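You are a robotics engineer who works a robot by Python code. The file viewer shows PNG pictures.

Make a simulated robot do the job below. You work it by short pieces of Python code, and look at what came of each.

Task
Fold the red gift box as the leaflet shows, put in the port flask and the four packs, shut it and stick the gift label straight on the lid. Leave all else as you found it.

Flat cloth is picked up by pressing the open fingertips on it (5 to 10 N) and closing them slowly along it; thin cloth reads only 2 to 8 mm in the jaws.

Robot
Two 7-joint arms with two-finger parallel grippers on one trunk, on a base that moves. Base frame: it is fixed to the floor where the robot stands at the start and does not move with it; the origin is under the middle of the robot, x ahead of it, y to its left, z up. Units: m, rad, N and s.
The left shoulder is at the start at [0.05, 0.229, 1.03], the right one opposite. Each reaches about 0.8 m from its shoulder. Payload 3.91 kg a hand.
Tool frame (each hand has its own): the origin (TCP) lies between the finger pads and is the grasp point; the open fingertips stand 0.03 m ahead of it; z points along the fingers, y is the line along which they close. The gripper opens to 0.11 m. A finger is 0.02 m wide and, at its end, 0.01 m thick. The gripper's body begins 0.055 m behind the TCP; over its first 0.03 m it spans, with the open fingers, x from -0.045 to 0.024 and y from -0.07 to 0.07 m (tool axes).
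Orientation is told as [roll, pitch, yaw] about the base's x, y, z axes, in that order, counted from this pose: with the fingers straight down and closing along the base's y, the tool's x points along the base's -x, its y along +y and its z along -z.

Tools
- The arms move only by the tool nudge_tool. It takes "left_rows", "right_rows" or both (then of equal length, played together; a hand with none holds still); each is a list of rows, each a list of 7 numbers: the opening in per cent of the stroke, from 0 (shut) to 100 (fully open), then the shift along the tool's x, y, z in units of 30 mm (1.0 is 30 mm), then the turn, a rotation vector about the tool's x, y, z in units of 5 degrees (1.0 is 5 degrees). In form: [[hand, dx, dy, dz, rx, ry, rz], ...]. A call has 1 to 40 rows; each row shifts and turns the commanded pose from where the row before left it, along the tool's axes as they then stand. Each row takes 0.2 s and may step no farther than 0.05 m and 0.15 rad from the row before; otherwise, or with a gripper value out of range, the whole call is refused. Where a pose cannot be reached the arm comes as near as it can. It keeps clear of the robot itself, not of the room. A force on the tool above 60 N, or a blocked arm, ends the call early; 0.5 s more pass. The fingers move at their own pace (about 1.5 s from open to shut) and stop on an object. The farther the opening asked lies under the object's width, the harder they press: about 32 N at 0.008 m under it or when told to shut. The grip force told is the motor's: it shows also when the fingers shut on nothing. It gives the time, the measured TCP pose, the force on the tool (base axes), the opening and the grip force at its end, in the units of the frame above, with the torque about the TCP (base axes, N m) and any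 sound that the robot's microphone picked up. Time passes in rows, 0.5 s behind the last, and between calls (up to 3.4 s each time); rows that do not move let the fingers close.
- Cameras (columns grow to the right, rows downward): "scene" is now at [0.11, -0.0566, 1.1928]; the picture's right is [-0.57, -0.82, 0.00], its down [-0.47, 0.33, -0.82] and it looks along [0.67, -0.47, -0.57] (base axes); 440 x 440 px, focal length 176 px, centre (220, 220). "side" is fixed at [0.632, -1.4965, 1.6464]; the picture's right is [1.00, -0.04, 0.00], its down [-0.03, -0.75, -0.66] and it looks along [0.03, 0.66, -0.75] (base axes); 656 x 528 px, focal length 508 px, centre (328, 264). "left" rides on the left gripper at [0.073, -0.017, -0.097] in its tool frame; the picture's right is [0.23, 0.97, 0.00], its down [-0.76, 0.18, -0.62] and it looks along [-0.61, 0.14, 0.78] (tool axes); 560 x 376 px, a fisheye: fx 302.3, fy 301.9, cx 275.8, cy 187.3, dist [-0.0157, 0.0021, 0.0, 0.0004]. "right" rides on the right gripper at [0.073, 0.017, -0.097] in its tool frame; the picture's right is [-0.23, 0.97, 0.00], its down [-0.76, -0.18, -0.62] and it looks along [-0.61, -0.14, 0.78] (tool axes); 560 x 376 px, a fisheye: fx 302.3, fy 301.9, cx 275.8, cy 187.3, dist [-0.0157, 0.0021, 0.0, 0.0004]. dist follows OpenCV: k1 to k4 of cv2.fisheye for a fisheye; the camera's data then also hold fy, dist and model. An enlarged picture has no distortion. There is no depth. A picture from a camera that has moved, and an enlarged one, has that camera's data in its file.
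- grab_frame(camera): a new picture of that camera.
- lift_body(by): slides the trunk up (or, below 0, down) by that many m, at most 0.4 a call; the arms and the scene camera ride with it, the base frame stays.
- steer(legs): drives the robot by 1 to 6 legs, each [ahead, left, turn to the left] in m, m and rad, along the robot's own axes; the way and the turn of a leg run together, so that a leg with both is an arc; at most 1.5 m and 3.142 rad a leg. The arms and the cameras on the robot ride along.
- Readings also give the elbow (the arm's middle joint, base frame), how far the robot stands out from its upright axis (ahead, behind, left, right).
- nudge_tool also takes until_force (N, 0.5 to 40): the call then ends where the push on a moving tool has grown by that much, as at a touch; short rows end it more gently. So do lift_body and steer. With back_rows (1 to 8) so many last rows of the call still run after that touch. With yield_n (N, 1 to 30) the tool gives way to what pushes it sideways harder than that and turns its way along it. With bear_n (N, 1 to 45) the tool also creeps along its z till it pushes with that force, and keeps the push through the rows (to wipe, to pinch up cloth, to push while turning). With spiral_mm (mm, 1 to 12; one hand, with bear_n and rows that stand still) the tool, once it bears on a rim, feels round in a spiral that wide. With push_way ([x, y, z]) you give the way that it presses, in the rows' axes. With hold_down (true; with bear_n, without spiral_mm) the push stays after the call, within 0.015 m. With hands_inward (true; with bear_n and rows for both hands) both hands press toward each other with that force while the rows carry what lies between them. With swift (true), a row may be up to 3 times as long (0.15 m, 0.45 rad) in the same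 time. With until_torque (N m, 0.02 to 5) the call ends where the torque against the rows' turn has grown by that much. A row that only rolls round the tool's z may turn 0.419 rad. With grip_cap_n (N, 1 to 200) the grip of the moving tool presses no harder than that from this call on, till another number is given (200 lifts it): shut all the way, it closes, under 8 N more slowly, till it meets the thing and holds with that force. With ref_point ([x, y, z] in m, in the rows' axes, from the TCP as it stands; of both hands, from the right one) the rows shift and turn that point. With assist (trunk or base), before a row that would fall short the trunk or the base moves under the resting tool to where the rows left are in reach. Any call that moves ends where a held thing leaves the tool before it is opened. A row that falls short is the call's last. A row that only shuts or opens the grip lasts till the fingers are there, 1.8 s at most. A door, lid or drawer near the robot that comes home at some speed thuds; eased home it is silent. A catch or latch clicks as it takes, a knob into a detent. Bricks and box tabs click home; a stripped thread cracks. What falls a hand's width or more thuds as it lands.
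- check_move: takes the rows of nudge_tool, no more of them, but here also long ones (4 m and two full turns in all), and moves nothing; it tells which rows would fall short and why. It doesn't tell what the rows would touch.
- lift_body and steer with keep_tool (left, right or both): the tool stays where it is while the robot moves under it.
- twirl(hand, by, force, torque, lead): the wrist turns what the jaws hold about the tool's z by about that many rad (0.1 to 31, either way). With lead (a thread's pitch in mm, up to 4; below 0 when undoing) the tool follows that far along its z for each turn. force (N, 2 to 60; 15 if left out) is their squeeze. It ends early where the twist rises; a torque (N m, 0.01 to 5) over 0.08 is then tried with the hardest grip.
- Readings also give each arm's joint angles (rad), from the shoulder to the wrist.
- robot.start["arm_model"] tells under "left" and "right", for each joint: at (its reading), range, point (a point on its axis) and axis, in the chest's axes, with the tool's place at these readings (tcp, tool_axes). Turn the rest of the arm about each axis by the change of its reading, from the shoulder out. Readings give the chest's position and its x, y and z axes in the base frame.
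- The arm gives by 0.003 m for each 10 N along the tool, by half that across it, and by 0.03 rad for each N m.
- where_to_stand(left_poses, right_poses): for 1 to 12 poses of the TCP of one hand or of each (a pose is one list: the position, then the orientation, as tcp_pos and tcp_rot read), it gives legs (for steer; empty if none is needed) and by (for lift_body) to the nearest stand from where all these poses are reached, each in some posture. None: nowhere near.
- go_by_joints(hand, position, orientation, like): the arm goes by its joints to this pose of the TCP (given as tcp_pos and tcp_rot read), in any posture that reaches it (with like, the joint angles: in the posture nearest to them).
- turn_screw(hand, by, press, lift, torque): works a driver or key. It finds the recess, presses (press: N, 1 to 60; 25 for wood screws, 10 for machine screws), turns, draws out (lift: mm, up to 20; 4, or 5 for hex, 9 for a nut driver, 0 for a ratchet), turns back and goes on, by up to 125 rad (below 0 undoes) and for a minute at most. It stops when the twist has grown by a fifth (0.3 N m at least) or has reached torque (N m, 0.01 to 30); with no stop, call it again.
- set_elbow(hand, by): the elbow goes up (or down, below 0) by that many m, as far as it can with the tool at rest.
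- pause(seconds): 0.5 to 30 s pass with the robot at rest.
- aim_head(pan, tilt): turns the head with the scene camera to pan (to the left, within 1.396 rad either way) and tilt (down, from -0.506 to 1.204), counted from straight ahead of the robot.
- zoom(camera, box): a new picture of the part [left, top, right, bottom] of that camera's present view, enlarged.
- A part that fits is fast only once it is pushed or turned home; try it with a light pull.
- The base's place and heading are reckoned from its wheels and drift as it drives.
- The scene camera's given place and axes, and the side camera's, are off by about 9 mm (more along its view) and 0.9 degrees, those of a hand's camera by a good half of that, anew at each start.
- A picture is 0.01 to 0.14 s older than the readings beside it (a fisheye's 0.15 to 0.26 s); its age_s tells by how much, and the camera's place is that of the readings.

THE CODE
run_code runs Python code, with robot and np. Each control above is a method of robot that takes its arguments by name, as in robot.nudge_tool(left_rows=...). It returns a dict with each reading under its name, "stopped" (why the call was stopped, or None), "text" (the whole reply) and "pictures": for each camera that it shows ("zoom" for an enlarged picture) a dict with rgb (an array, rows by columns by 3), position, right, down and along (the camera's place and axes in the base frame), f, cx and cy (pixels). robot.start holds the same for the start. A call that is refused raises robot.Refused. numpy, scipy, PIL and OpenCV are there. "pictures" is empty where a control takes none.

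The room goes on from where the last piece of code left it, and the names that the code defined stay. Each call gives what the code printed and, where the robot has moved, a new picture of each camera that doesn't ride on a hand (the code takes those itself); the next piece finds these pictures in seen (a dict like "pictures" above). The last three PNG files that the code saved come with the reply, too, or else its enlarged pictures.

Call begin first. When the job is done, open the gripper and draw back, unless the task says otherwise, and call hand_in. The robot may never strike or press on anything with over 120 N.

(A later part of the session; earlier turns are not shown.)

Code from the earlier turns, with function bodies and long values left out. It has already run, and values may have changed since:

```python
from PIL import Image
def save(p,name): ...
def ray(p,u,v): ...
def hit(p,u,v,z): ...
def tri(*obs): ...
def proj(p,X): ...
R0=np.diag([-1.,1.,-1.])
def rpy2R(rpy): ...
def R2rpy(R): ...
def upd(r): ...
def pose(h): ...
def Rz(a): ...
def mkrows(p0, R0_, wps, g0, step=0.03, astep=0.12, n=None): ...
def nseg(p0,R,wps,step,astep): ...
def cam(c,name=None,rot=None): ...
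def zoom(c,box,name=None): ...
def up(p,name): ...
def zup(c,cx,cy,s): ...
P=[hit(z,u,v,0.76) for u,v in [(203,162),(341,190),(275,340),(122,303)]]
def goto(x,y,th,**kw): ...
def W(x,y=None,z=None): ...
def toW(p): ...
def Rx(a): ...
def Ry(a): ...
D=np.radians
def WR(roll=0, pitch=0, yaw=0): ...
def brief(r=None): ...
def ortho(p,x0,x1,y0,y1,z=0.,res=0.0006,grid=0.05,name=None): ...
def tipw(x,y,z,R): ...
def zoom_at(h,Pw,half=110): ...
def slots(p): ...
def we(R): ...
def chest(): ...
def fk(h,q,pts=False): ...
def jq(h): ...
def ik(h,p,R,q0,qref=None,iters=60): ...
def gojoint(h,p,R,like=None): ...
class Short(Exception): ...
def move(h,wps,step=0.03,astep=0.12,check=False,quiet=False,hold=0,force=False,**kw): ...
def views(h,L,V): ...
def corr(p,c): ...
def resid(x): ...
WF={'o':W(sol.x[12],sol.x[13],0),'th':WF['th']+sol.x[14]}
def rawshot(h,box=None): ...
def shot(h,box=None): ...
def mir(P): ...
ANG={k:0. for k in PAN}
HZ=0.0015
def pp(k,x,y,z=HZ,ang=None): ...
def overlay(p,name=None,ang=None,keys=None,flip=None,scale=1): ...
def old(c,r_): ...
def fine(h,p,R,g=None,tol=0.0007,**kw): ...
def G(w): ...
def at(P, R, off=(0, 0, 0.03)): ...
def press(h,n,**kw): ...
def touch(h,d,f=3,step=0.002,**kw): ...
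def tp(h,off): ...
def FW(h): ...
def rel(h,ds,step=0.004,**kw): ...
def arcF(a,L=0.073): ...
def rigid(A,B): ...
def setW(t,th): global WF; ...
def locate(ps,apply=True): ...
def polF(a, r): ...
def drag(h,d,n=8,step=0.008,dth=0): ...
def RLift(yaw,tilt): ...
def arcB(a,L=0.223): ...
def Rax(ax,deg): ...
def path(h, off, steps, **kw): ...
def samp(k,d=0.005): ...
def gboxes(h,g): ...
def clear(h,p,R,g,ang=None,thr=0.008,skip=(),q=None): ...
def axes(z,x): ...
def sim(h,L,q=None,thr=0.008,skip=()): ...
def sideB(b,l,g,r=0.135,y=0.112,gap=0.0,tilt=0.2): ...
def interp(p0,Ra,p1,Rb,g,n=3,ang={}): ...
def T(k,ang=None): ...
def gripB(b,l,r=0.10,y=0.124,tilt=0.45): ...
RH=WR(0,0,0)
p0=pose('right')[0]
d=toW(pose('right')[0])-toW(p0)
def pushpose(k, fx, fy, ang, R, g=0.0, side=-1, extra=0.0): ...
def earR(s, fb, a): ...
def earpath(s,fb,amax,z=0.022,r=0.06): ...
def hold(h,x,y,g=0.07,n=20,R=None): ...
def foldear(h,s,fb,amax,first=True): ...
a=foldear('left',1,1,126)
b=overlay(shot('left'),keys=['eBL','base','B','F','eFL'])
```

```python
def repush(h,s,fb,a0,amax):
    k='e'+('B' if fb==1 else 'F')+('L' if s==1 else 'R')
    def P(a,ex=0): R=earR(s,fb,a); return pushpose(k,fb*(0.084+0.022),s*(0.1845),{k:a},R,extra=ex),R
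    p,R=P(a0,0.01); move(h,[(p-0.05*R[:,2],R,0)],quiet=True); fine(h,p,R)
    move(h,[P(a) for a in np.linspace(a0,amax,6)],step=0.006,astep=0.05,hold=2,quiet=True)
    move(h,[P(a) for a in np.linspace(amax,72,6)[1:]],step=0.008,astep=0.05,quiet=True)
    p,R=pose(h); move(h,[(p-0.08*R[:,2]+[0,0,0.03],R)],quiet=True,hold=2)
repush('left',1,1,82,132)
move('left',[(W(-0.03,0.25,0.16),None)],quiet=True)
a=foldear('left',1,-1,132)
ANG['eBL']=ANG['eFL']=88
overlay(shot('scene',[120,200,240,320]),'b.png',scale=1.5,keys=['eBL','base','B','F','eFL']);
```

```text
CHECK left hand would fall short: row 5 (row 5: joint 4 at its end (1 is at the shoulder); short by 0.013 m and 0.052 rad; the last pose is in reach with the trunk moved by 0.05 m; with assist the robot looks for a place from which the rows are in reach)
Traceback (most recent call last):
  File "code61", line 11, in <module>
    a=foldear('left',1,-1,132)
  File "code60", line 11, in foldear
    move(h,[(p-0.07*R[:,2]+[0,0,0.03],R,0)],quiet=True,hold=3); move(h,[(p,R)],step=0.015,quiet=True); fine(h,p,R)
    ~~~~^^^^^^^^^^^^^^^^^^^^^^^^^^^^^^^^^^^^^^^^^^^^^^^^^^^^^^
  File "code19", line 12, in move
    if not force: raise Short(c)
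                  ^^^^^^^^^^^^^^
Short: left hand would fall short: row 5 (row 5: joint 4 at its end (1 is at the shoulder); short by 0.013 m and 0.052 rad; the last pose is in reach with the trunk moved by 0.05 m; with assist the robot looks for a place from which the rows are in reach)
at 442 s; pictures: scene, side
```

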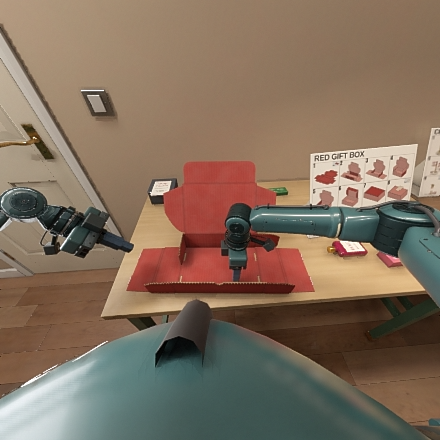

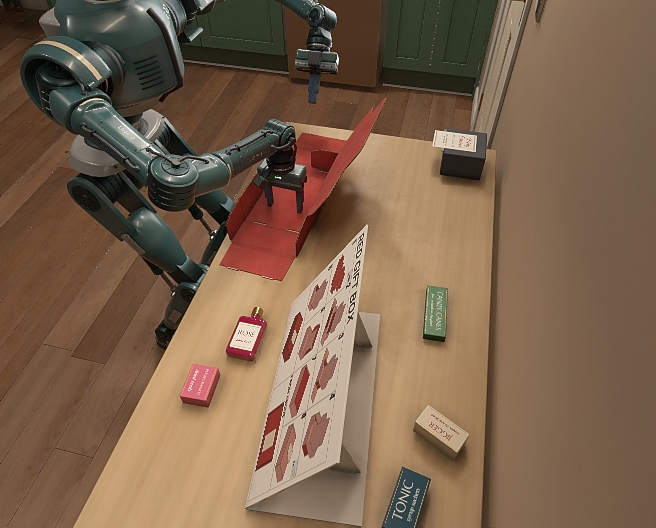

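```python
def earR(s,fb,a):
    yaw=(np.interp(a,[0,90,130],[10,-12,-25]) if fb==1 else np.interp(a,[0,60,130],[-15,-10,0]))
    hd=np.array([np.sin(D(yaw)),s*np.cos(D(yaw)),0]); t=D(42 if fb==1 else 35)
    return axes(-(hd*np.sin(t)+np.array([0,0,np.cos(t)])),hd)
def foldear(h,s,fb,amax):
    k,L=earpath(s,fb,amax)
    p,R=L[0][1:3]; out=Rz(WF['th'])@np.array([0,s*0.05,0.0])
    move(h,[(p+out+[0,0,0.07],R,0)],quiet=True,hold=2); move(h,[(p+out,R),(p,R)],step=0.015,quiet=True); fine(h,p,R)
    r=move(h,[(l[1],l[2]) for l in L[1:]],step=0.006,astep=0.05,hold=2,quiet=True); print('F at end',FW(h))
    a=overlay(shot(h),ang={**ANG,k:amax},keys=[k,'base'])
    r=move(h,[(l[1],l[2]) for l in L[-2:5:-1]],step=0.008,astep=0.05,quiet=True)
    p,R=pose(h); move(h,[(p+out+[0,0,0.09],R)],quiet=True,hold=2)
    ANG[k]=88
    return a
ANG['eBL']=88
a=foldear('left',1,-1,132)
overlay(shot('scene',[120,200,240,320]),'b.png',scale=1.5,keys=['eBL','base','B','F','eFL']);
```

```text
F at end [0.8 0.6 0.6]
at 458 s; pictures: scene, side, b.png
```

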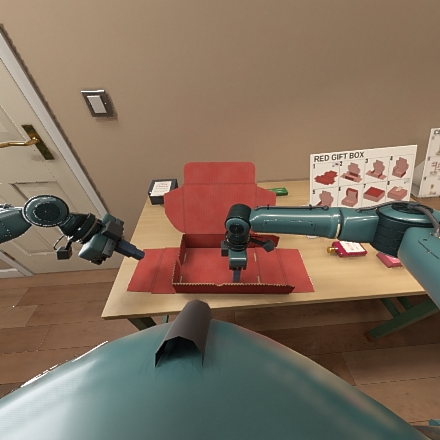

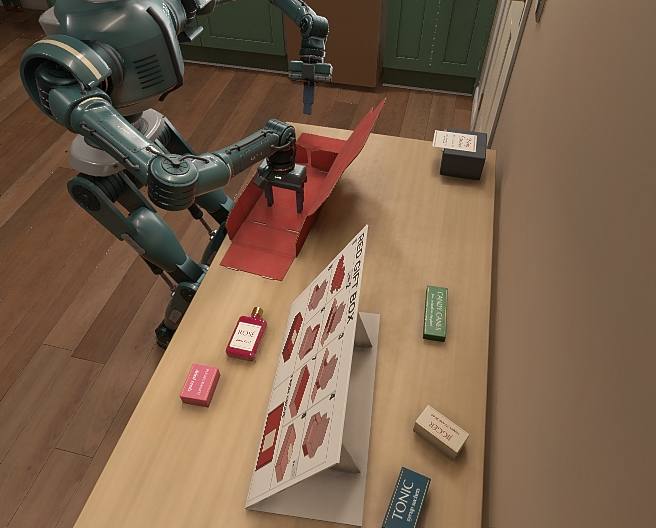

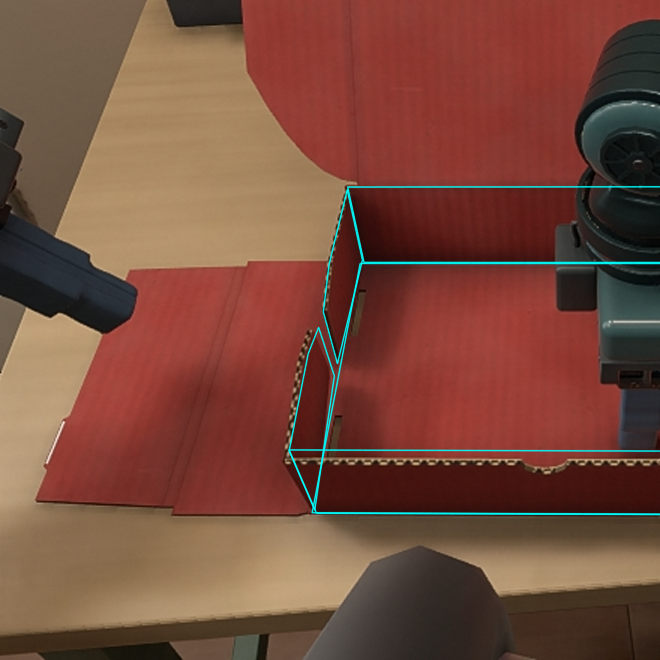

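```python
ANG['eFL']=85;ANG['F']=85
rel('right',[(0,0,0.02),(0,0,0.13)],step=0.02)
move('right',[(W(-0.02,-0.3,0.22),WR(0,0,0),100)],quiet=True,hold=3)
pr=shot('right'); up(pr,'a.png')
psc=shot('scene',[290,130,440,280]); save(psc,'b.png')
psd=shot('side',[170,210,400,528]); save(psd,'c.png')
```

```text
at 463 s; pictures: scene, side, a.png, b.png, c.png
```

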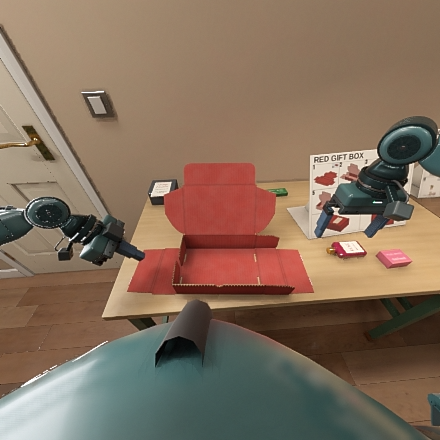

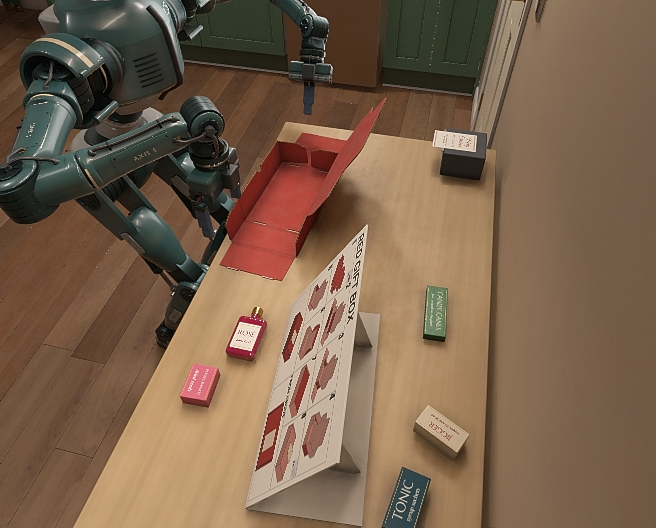

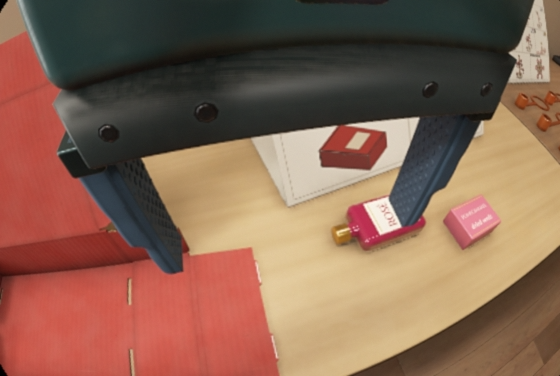

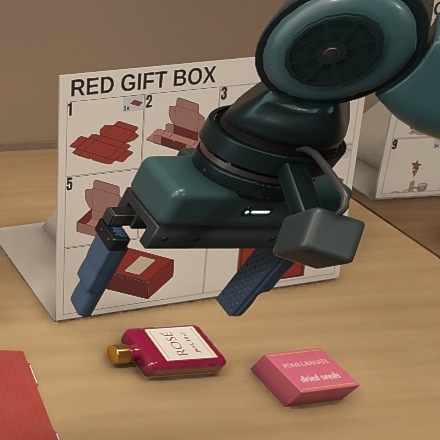

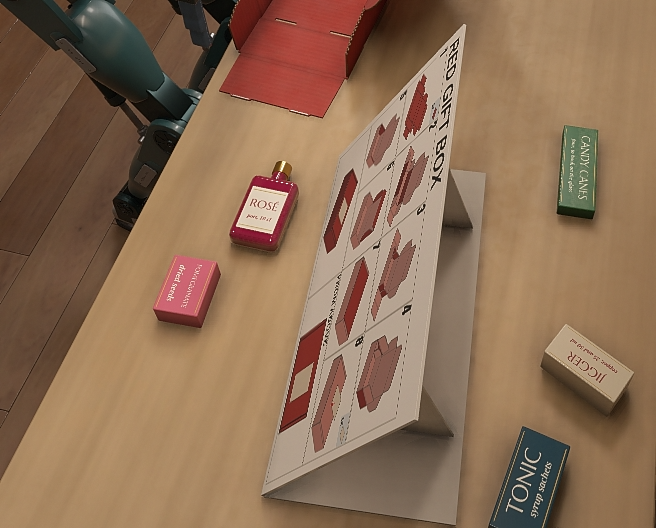

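```python
def triW(*o):
    x,e=tri(*o); return toW(x),e
def hitW(p,u,v,z): return toW(hit(p,u,v,0.76+z))
print('leaf TL',triW((psc,59,75),(psd,464,24)))
print('leaf BL',hitW(psc,55,320,0.003),hitW(pr,560-288,376-206,0.003))
print('leaf BR',hitW(psd,262,495,0.003),' base back L',hitW(psd,485,172,0.003),' back R',hitW(psd,457,524,0.003))
print('cap',triW((psc,120,354),(psd,283,170),(pr,560-341,376-235)))
print('leaf TR',[hitW(psd,415,421,z) for z in (0.2,0.23)])
for n,(u,v) in dict(green=(580,168),jig=(588,365),tonic=(530,485),pink=(187,287),flask=(265,212)).items(): print(n,hitW(psd,u,v,0.03))
for fb in(1,-1):
    k,L=earpath(-1,fb,132)
    sim('right',L[::3]+L[-1:],skip=[('tip',k)],thr=0.004)
p,R=earpath(-1,1,132)[1][0][1:3]; p=p+Rz(WF['th'])@[0,-0.05,0]; print(toW(p+R@[0.105,0.017,-0.085]),toW(p+R@[0,0,-0.2]))
```

```text
leaf TL (array([ 0.2709, -0.3055,  0.2659]), [0.0008, 0.0008])
leaf BL [ 0.1281 -0.3356  0.003 ] [ 0.1258 -0.3371  0.003 ]
leaf BR [ 0.1982 -0.7472  0.003 ]  base back L [ 0.3108 -0.299   0.003 ]  back R [ 0.3892 -0.7123  0.003 ]
cap (array([ 0.064 , -0.3854,  0.0147]), [0.0005, 0.0016, 0.0019])
leaf TR [array([ 0.3402, -0.6981,  0.2   ]), array([ 0.3432, -0.7083,  0.23  ])]
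green [ 0.426  -0.2753  0.03  ]
jig [ 0.48   -0.5271  0.03  ]
tonic [ 0.4475 -0.6638  0.03  ]
pink [ 0.0323 -0.5772  0.03  ]
flask [ 0.0752 -0.458   0.03  ]
('eBR', 0) [ 1.01  0.65 -1.12  1.03  1.9  -1.37 -1.57]  []
('eBR', 26) [ 0.84  0.79 -0.98  1.34  1.81 -1.27 -1.36]  [('fin+', 'eBR', 4)]
('eBR', 66) [ 0.68  0.9  -0.92  1.64  1.68 -1.08 -1.06]  []
('eBR', 106) [ 0.64  0.89 -0.96  1.83  1.42 -0.91 -0.64]  []
('eBR', 132) [ 0.64  0.83 -0.98  1.88  1.2  -0.88 -0.35]  []
('eFR', 0) [ 0.84  1.36 -1.44  2.24  1.38 -0.66 -0.54]  []
('eFR', 26) [ 0.77  1.27 -1.27  2.12  1.5  -0.78 -0.67]  [('fin-', 'eFR', 3)]
('eFR', 66) [ 0.77  1.1  -1.17  1.99  1.52 -0.92 -0.72]  []
('eFR', 106) [ 0.79  0.95 -1.14  1.92  1.49 -1.02 -0.74]  []
('eFR', 132) [ 0.79  0.88 -1.14  1.92  1.46 -1.06 -0.73]  []
[ 0.1157 -0.3901  0.0388] [ 0.1322 -0.3861  0.1946]
at 463 s; pictures: none, as the robot has not moved
```

```python
def quad(a,b,c,n=40):
    a,b,c=map(np.array,(a,b,c)); return np.array([W(a+(b-a)*u+(c-a)*v) for u in np.linspace(0,1,n) for v in np.linspace(0,1,n)])
OBS={'leaflet':np.vstack([quad((0.127,-0.336,0),(0.198,-0.747,0),(0.271,-0.305,0.267),50),quad((0.127,-0.336,0.003),(0.198,-0.747,0.003),(0.311,-0.299,0.003),25)]),
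     'flask':quad((0.03,-0.375,0.032),(0.045,-0.51,0.032),(0.10,-0.368,0.032),15)}
def clearO(h,p,R,g,thr=0.02):
    out=[]
    for k,X in OBS.items():
        Q=(X-p)@R
        for n,b in gboxes(h,g).items():
            b=np.array(b); dd=np.abs(Q-b.mean(1))-(b[:,1]-b[:,0])/2
            d=(np.linalg.norm(np.maximum(dd,0),axis=1)+np.minimum(dd.max(1),0)).min()
            if d<thr: out.append((n,k,round(d*1000)))
    return out
def earR(s,fb,a):
    yaw=(np.interp(a,[0,90,130],[3,-12,-25]) if fb==1 else np.interp(a,[0,60,130],[-15,-10,0]))
    hd=np.array([np.sin(D(yaw)),s*np.cos(D(yaw)),0]); t=D(42 if fb==1 else 35)
    return axes(-(hd*np.sin(t)+np.array([0,0,np.cos(t)])),hd)
for fb in(1,-1):
    for l in earpath(-1,fb,132)[1][:6]: print(l[0],clearO('right',l[1],l[2],0,0.03))
p,R=earpath(-1,1,132)[1][0][1:3]
for f in(0.5,1): 
    pq=p-0.06*f*R[:,2]+[0,0,0.03*f]; print(clearO('right',pq,R,0,0.04),clear('right',pq,R,0))
```

```text
('eBR', 0) [('body', 'leaflet', 22), ('wrist', 'leaflet', 29), ('cam', 'leaflet', 25), ('cam', 'flask', 25)]
('eBR', 0) [('body', 'leaflet', 27), ('cam', 'flask', 26)]
('eBR', 13) [('cam', 'flask', 25)]
('eBR', 26) [('cam', 'flask', 28)]
('eBR', 40) []
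('eBR', 53) []
('eFR', 0) []
('eFR', 0) []
('eFR', 13) []
('eFR', 26) []
('eFR', 40) []
('eFR', 53) []
[('palm', 'leaflet', 30), ('body', 'leaflet', 25)] []
[('palm', 'leaflet', 30), ('body', 'leaflet', 34)] []
at 463 s; pictures: none, as the robot has not moved
```

```python
move('left',[(W(-0.03,0.22,0.18),WR(0,0,-90))],quiet=True)
hold('left',-0.005,0.05)
def foldear(h,s,fb,amax):
    k,L=earpath(s,fb,amax)
    p,R=L[0][1:3]; out=Rz(WF['th'])@np.array([0,s*0.05,0.0])
    if fb==1: move(h,[(p-0.06*R[:,2]+[0,0,0.03],R,0)],quiet=True,hold=3); move(h,[(p,R)],step=0.015,quiet=True)
    else: move(h,[(p+out+[0,0,0.07],R,0)],quiet=True,hold=2); move(h,[(p+out,R),(p,R)],step=0.015,quiet=True)
    fine(h,p,R)
    r=move(h,[(l[1],l[2]) for l in L[1:]],step=0.006,astep=0.05,hold=2,quiet=True); print('F at end',FW(h))
    r=move(h,[(l[1],l[2]) for l in L[-2:5:-1]],step=0.008,astep=0.05,quiet=True)
    p,R=pose(h); move(h,[(p+out+[0,0,0.09],R)],quiet=True,hold=2)
    ANG[k]=88
move('right',[(W(0.0,-0.24,0.17),earR(-1,1,0),0)],quiet=True)
foldear('right',-1,1,133)
foldear('right',-1,-1,135)
overlay(shot('scene',[155,200,315,320]),'b.png',scale=2,keys=['eBL','base','B','F','eFL','eFR','eBR']);
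overlay(shot('side',[205,120,365,280]),'a.png',keys=['eBL','base','B','F','eFL','eFR','eBR']);
```

```text
hold clear []
hold [-0.6  3.3 13.5]
F at end [ 0.1 -1.  -0.2]
F at end [-0.3 -2.1  0. ]
at 508 s; pictures: scene, side, b.png, a.png
```

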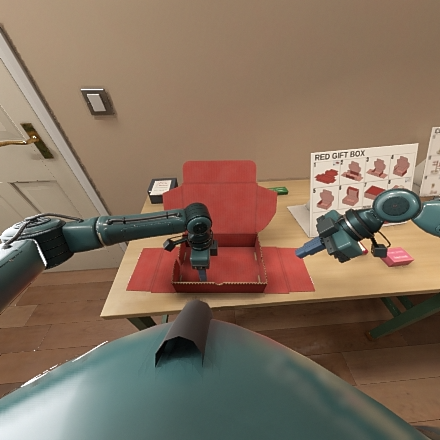

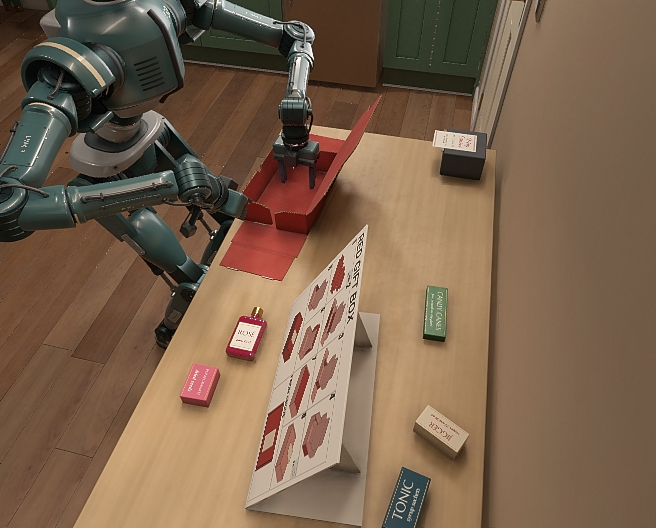

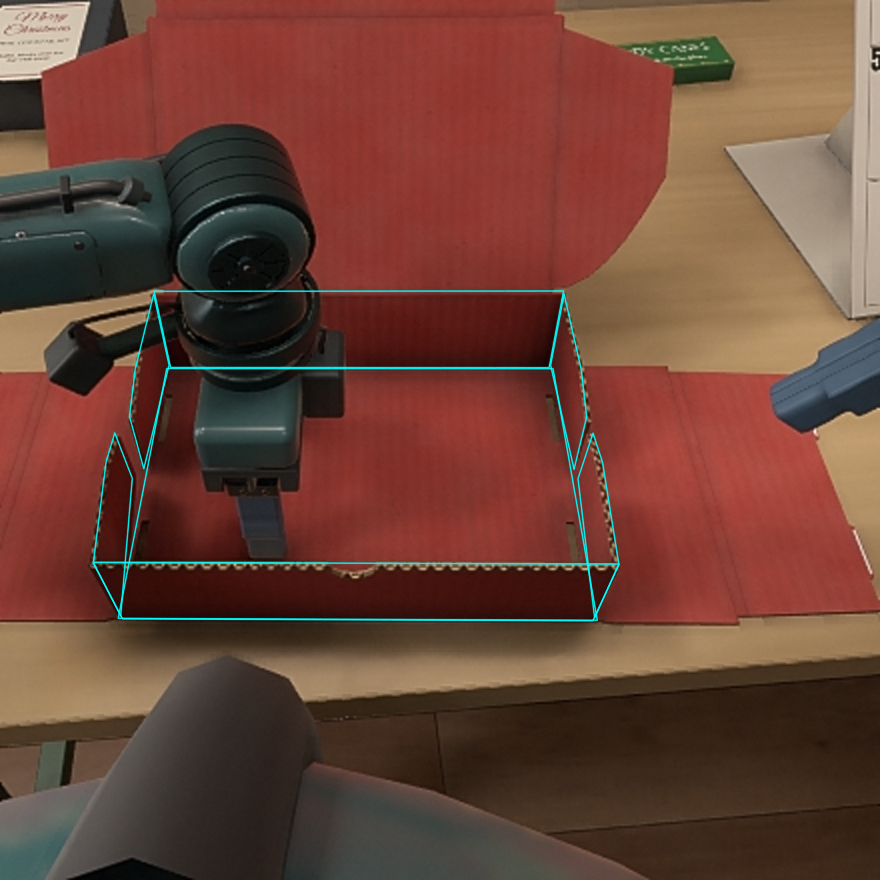

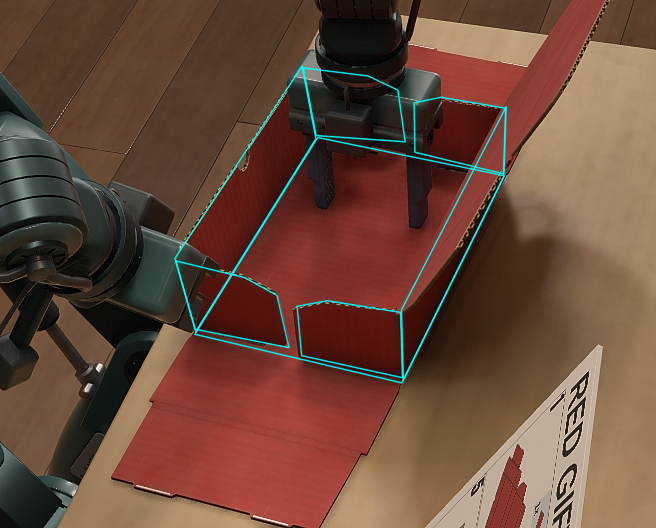

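```python
RR=WR(0,-25,0)
move('right',[(W(-0.13,-0.16,0.13),RR)],quiet=True)
P=lambda a,ex=0: (pushpose('F',-0.084-0.06,-0.06,{'F':a},RR,extra=ex),RR)
move('right',[P(84,0.01)],quiet=True); fine('right',*P(84,0.005))
move('right',[P(94)],step=0.003,hold=3,quiet=True); print(FW('right'))
a=overlay(shot('side',[205,160,305,260]),ang={**ANG,'F':90},keys=['F','eFR'])
move('right',[P(84,0.01)],step=0.003,quiet=True)
move('right',[(W(-0.14,-0.12,0.13),RR),(W(-0.03,-0.25,0.14),WR(0,0,0),G(0.07))],quiet=True)
b=overlay(shot('side',[205,160,305,260]),ang={**ANG,'F':90},keys=['F','eFR']); Image.fromarray(np.hstack([a,b])).save('a.png')
overlay(shot('right'),'b.png',scale=2);
```

```text
CHECK right hand would fall short: row 7, 8, 9, 10, 11, 12 (row 7: joint 4 at its end (1 is at the shoulder); short by 0.004 m and 0.035 rad; the last pose is in reach with the trunk moved by 0.1 m; with assist the robot looks for a place from which the rows are in reach)
Traceback (most recent call last):
  File "code67", line 3, in <module>
    move('right',[(W(-0.13,-0.16,0.13),RR)],quiet=True)
    ~~~~^^^^^^^^^^^^^^^^^^^^^^^^^^^^^^^^^^^^^^^^^^^^^^^
  File "code19", line 12, in move
    if not force: raise Short(c)
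                  ^^^^^^^^^^^^^^
Short: right hand would fall short: row 7, 8, 9, 10, 11, 12 (row 7: joint 4 at its end (1 is at the shoulder); short by 0.004 m and 0.035 rad; the last pose is in reach with the trunk moved by 0.1 m; with assist the robot looks for a place from which the rows are in reach)
at 508 s; pictures: scene, side
```

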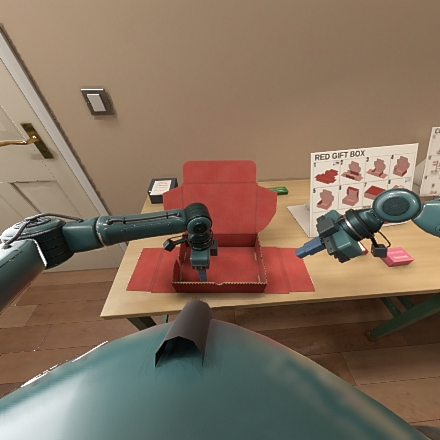

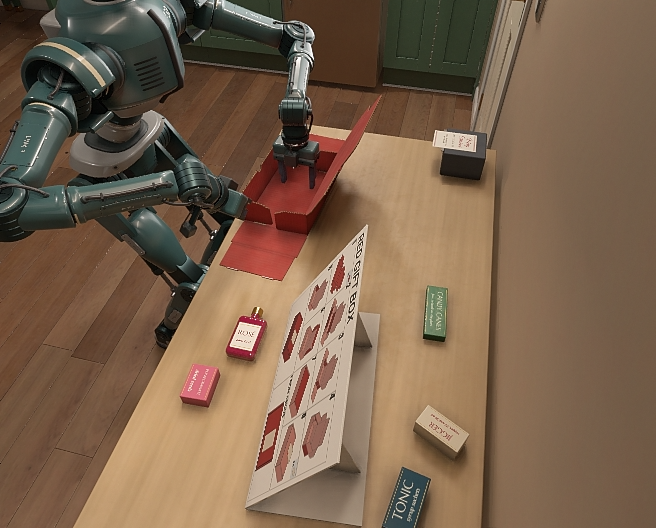

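```python
rel('left',[(0,0,0.015)],step=0.01)
upd(robot.lift_body(by=0.07))
hold('left',-0.005,0.05,n=32)
RR=WR(0,-15,0)
move('right',[(W(-0.12,-0.13,0.13),RR)],quiet=True)
P=lambda a,ex=0: (pushpose('F',-0.084-0.06,-0.07,{'F':a},RR,extra=ex),RR)
move('right',[P(84,0.012)],quiet=True); fine('right',*P(84,0.005))
move('right',[P(94)],step=0.003,hold=3,quiet=True); print(FW('right'))
a=overlay(shot('side',[205,160,305,260]),ang={**ANG,'F':90},keys=['F','eFR'])
move('right',[P(84,0.01)],step=0.003,quiet=True)
move('right',[(W(-0.125,-0.12,0.13),RR),(W(-0.03,-0.25,0.14),WR(0,0,0),G(0.07))],quiet=True,hold=2)
b=overlay(shot('side',[205,160,305,260]),ang={**ANG,'F':90},keys=['F','eFR']); Image.fromarray(np.hstack([a,b])).save('a.png')
overlay(shot('right'),'b.png',scale=2);
```

```text
hold clear []
hold [-3.5  2.3 22. ]
[-4.9  0.2 -0.4]
at 529 s; pictures: scene, side, a.png, b.png
```

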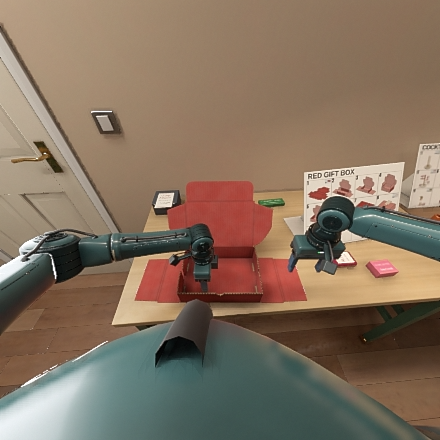

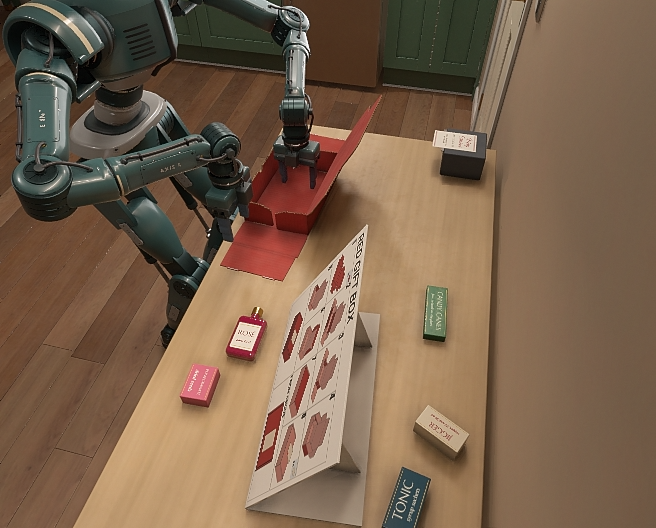

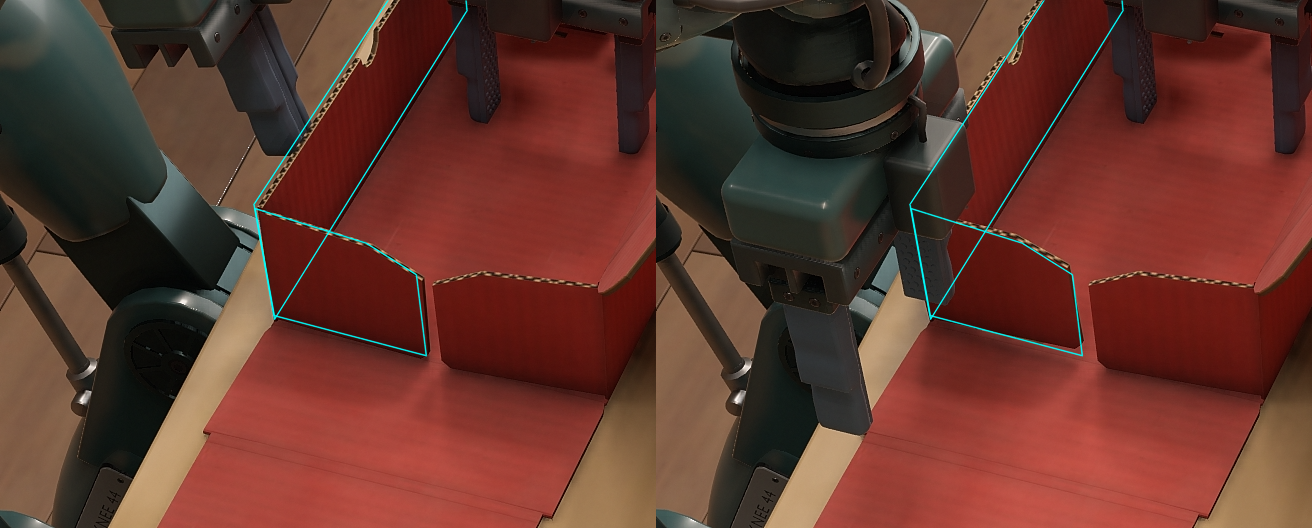

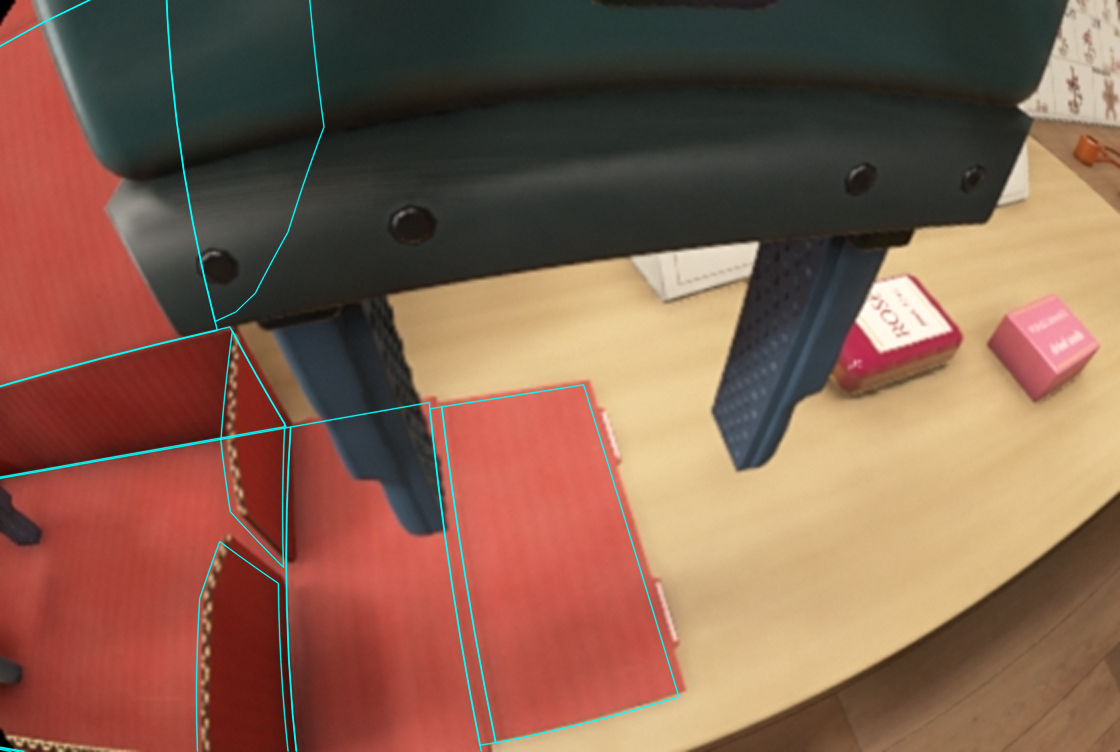

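```python
ANG['F']=86
def sideang(s,a,i): n='L' if s==1 else 'R'; return {'S'+n:a,'P'+n:i/2,'I'+n:i/2}
def Iedge(s,a,i): return pp('I'+('L' if s==1 else 'R'),0,s*0.278,HZ,{**ANG,**sideang(s,a,i)})
def sidestart(h,s,g=0.07):
    off=(0,s*g/2,0.03); R=Rz(WF['th'])@Rx(D(-s*3.5))@R0
    move(h,[(at((0,s*0.288,0.04),R,off),R,G(g))],quiet=True)
    fine(h,at((0,s*0.287,0.008),R,off),R)
    touch(h,(0,0,-0.012),f=3); rel(h,[(0,0,-0.0008)]); print('down',tp(h,off),FW(h))
    y0=tp(h,off)[1]
    rel(h,[(0,s*0.272-y0,-0.0007)],step=0.003,hold=2); print('in',tp(h,off),FW(h))
    return off
offS=sidestart('right',-1)
up(shot('right',[130,60,250,180]),'a.png')
```

```text
down [-0.0004 -0.2888  0.0007] [-1.7  0.2  2.1]
in [ 0.0007 -0.2734  0.0001] [-0.2 -6.7  2.9]
at 535 s; pictures: scene, side, a.png
```

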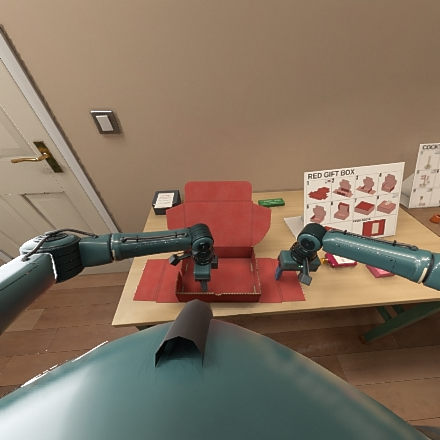

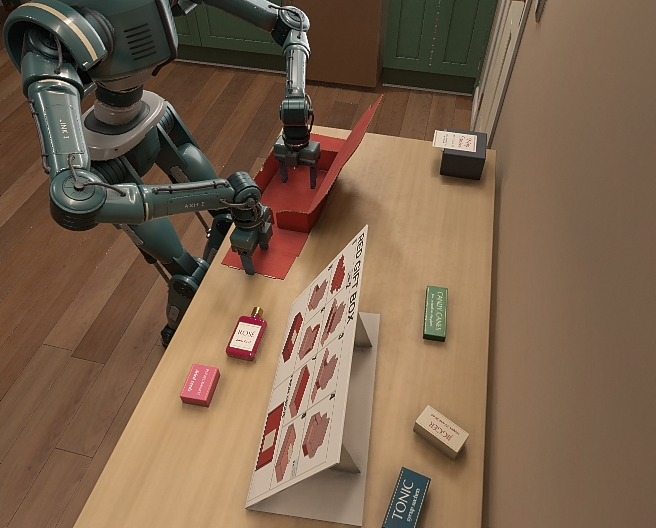

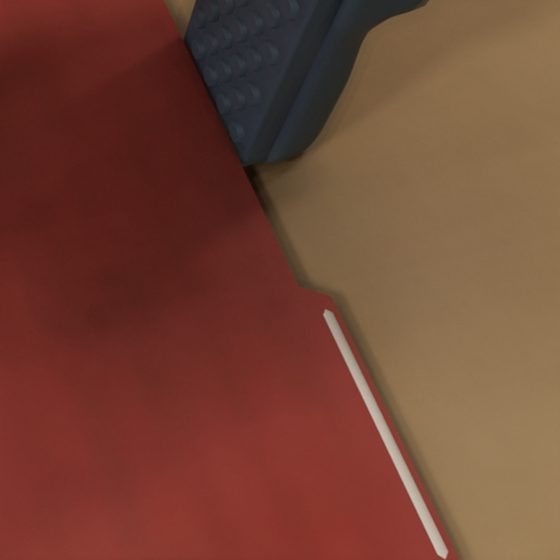

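```python
s=-1
e0=Iedge(s,0,0)
st=[(Iedge(s,a,i)-e0+[0,-s*0.001,0],Rax((0,1,0),-tw)) for a,i,tw in((0.7,0.7,0),(1.5,1.5,0),(3,3,3),(4.5,5,7),(6,7,12),(8,10,17),(10,13,21),(13,17,24),(17,23,24))]
r=path('right',offS,st,step=0.025); print(tp('right',offS),FW('right'),FW('left'))
ANG.update(sideang(s,17,23))
overlay(shot('scene',[215,210,335,330]),'a.png',scale=1.5,keys=['base','SR','PR','IR','F']);
```

```text
[-0.0011 -0.2506  0.0705] [-0.2  0.2  0.4] [0.5 0.7 4. ]
at 538 s; pictures: scene, side, a.png
```

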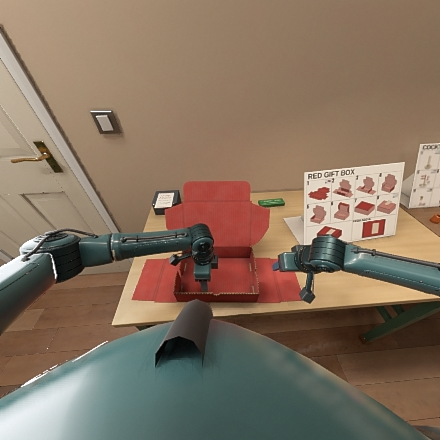

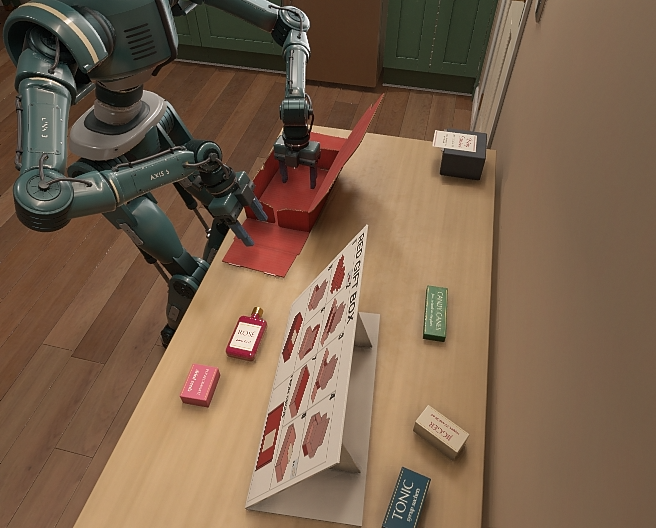

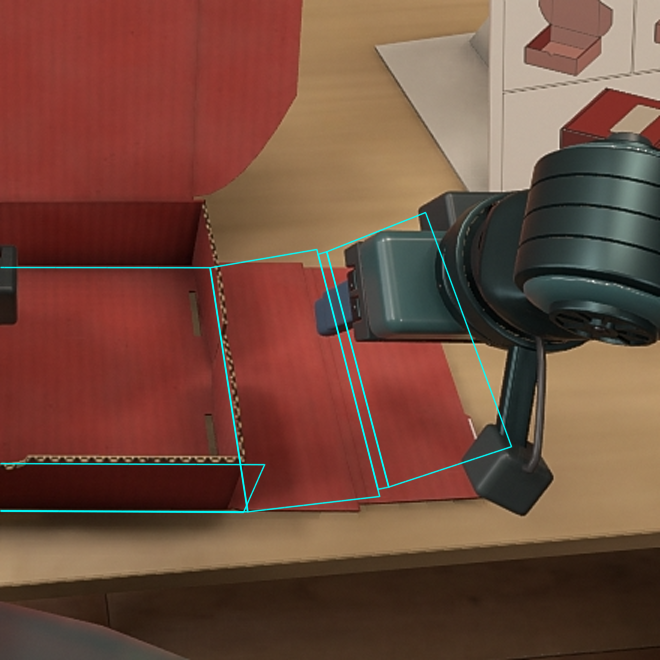

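```python
brief()
ANG.update(sideang(-1,0,0))
rel('left',[(0,0,0.02),(0,0,0.12)],step=0.02,hold=2)
move('right',[(W(-0.04,-0.12,0.17),WR(0,0,0),100)],quiet=True,hold=2)
move('left',[(W(0.0,0.14,0.2),WR(0,10,-90),100)],quiet=True,hold=2)
locate([zoom_at('left',[0,0.05,0],130),zoom_at('right',[0,-0.08,0],130),shot('scene',[160,220,280,320])])
overlay(shot('right'),'b.png',scale=2);
```

```text
t 538.3 stop: None chest [0.1814, -0.3165, 1.1904] 
  l tcp [-0.003   0.0483  0.0335] tip [-0.003   0.0485  0.0035] rpy [  0.    0.2 -89.8] F [0.5 0.7 4. ] gap 0.0699 0.1
  r tcp [-0.0141 -0.2175  0.0997] tip [-0.0018 -0.2157  0.0724] rpy [  3.4 -24.2  -0.1] F [-0.2  0.2  0.4] gap 0.0701 0.0
shift [0.0022 0.0095] deg 0.16 err 0.0001 n 2
at 543 s; pictures: scene, side, b.png
```

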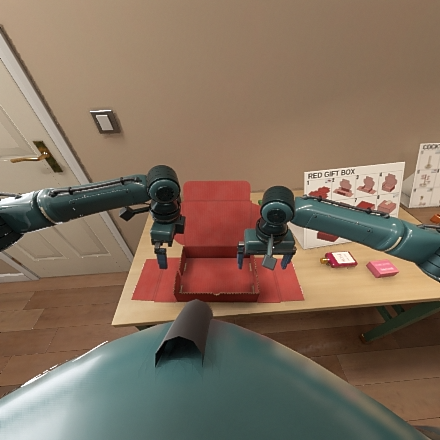

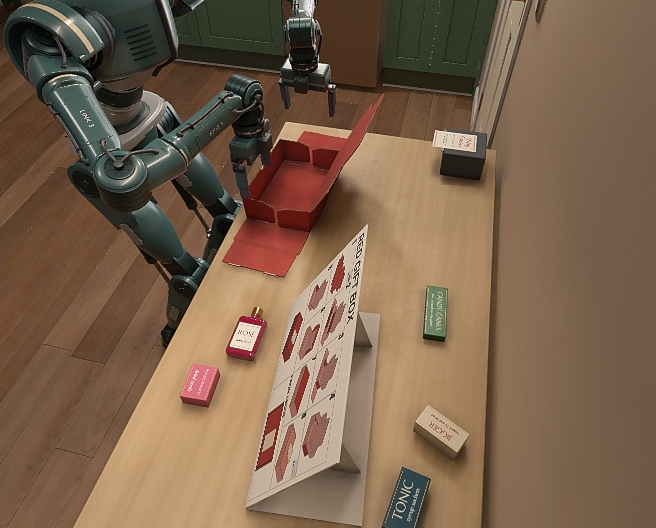

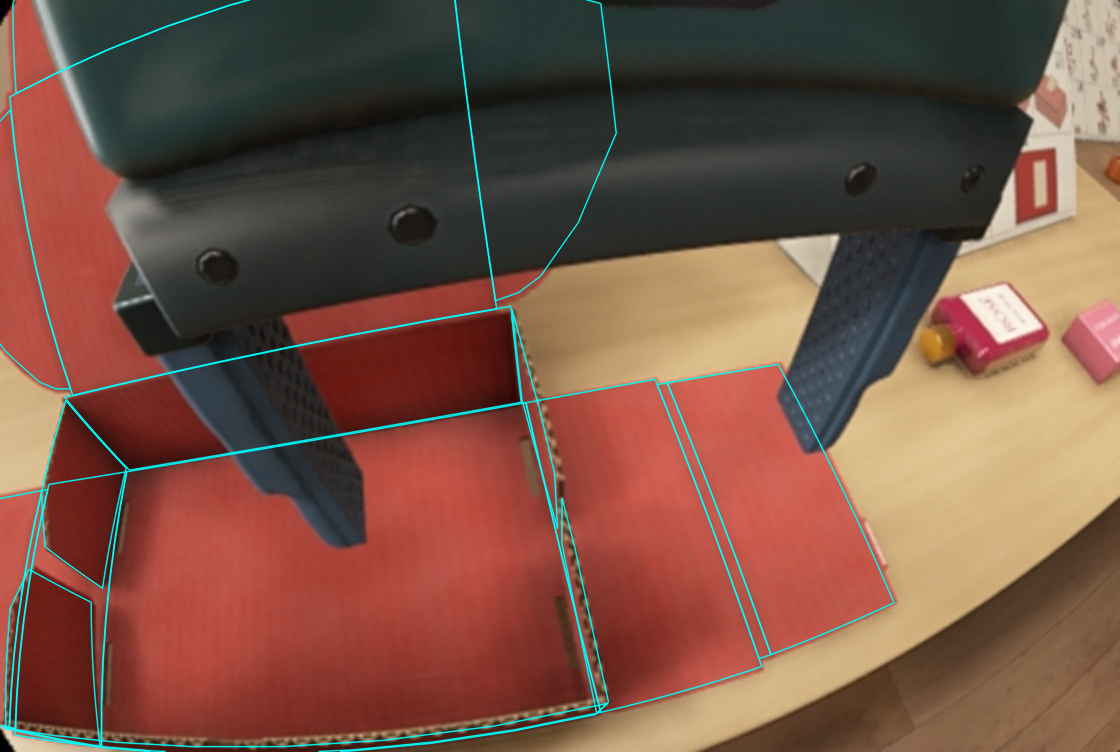

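```python
def hold(h,x,y,g=0.07,n=25,R=None,via=0.11):
    R=WR(0,0,90 if h=='right' else -90) if R is None else R
    print('hold clear',clear(h,at((x,y,0.003),R),R,g,skip=[('tip','base'),('tip','table')]))
    move(h,[(at((x,y,via),R),R,G(g))],quiet=True)
    move(h,[(at((x,y,0.03),R),R)],quiet=True); fine(h,at((x,y,0.010),R),R)
    touch(h,(0,0,-0.014)); press(h,n); print('hold',FW(h))
move('right',[(W(-0.02,-0.25,0.14),WR(0,0,0),G(0.07))],quiet=True)
hold('left',-0.005,0.045,n=28)
offS=sidestart('right',-1); print(FW('left'))
s=-1
e0=Iedge(s,0,0)
st=[(Iedge(s,a,i)-e0+[0,-s*0.001,0],Rax((0,1,0),-tw)) for a,i,tw in((0.7,0.7,0),(1.5,1.5,0),(3,3,3),(4.5,5,7),(6,7,12),(8,10,17),(10,13,21),(13,17,24),(17,23,24))]
r=path('right',offS,st,step=0.025); print(tp('right',offS),FW('right'),FW('left'))
ANG.update(sideang(s,17,23))
overlay(shot('scene',[215,210,335,330]),'a.png',scale=1.5,keys=['base','SR','PR','IR','F']);
```

```text
hold clear []
hold [-5.7  6.9 28.1]
down [-0.0018 -0.2878  0.0008] [-1.2  0.3  1.5]
in [ 0.0004 -0.277   0.0001] [-0.1 -9.2  4.4]
[-4.6  6.1 27.6]
[-0.0003 -0.2508  0.07  ] [ 1.8 -2.8  0.8] [-5.5  7.1 28.7]
at 560 s; pictures: scene, side, a.png
```

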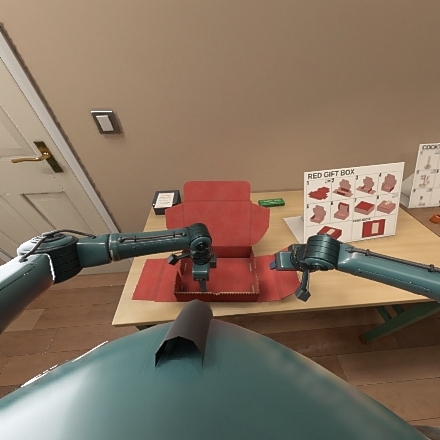

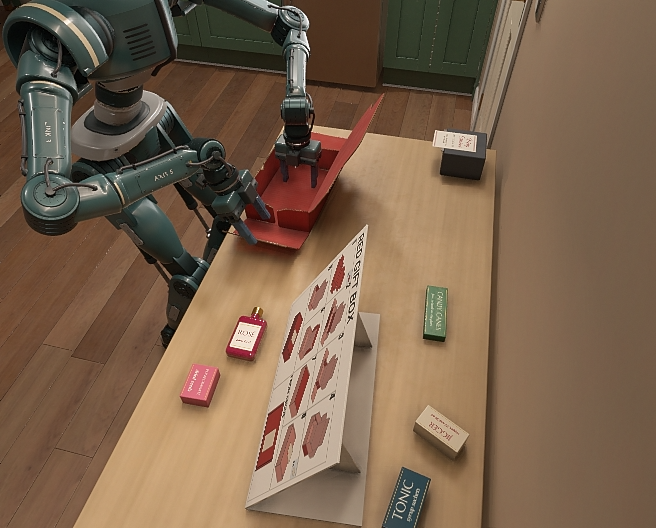

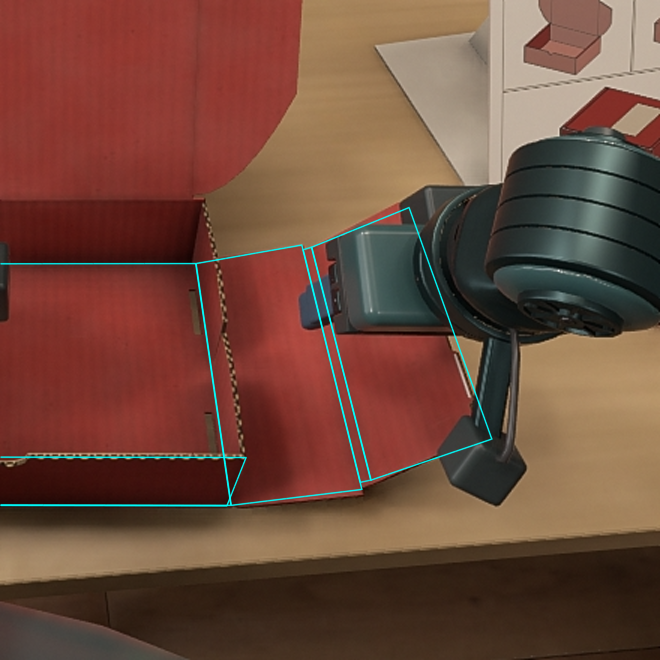

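```python
t=tp('right',offS)
st=[(Iedge(s,a,i)+[0,0,-dz]-t,np.eye(3)) for a,i,dz in((20,33,0.002),(27,33,0.003),(35,33,0.005),(43,32,0.008),(50,31,0.012),(56,30,0.018))]
r=path('right',offS,st,step=0.008); print(tp('right',offS),FW('right'),FW('left'))
ANG.update(sideang(s,56,30))
overlay(shot('scene',[205,210,325,330]),'a.png',scale=1.5,keys=['base','SR','PR','IR','F']);
overlay(shot('right'),'b.png',scale=2,keys=['base','SR','PR','IR','F']);
```

```text
[-0.0005 -0.1766  0.121 ] [ 0.4 -0.7 -0.1] [-4.2  5.6 28.4]
at 564 s; pictures: scene, side, a.png, b.png
```

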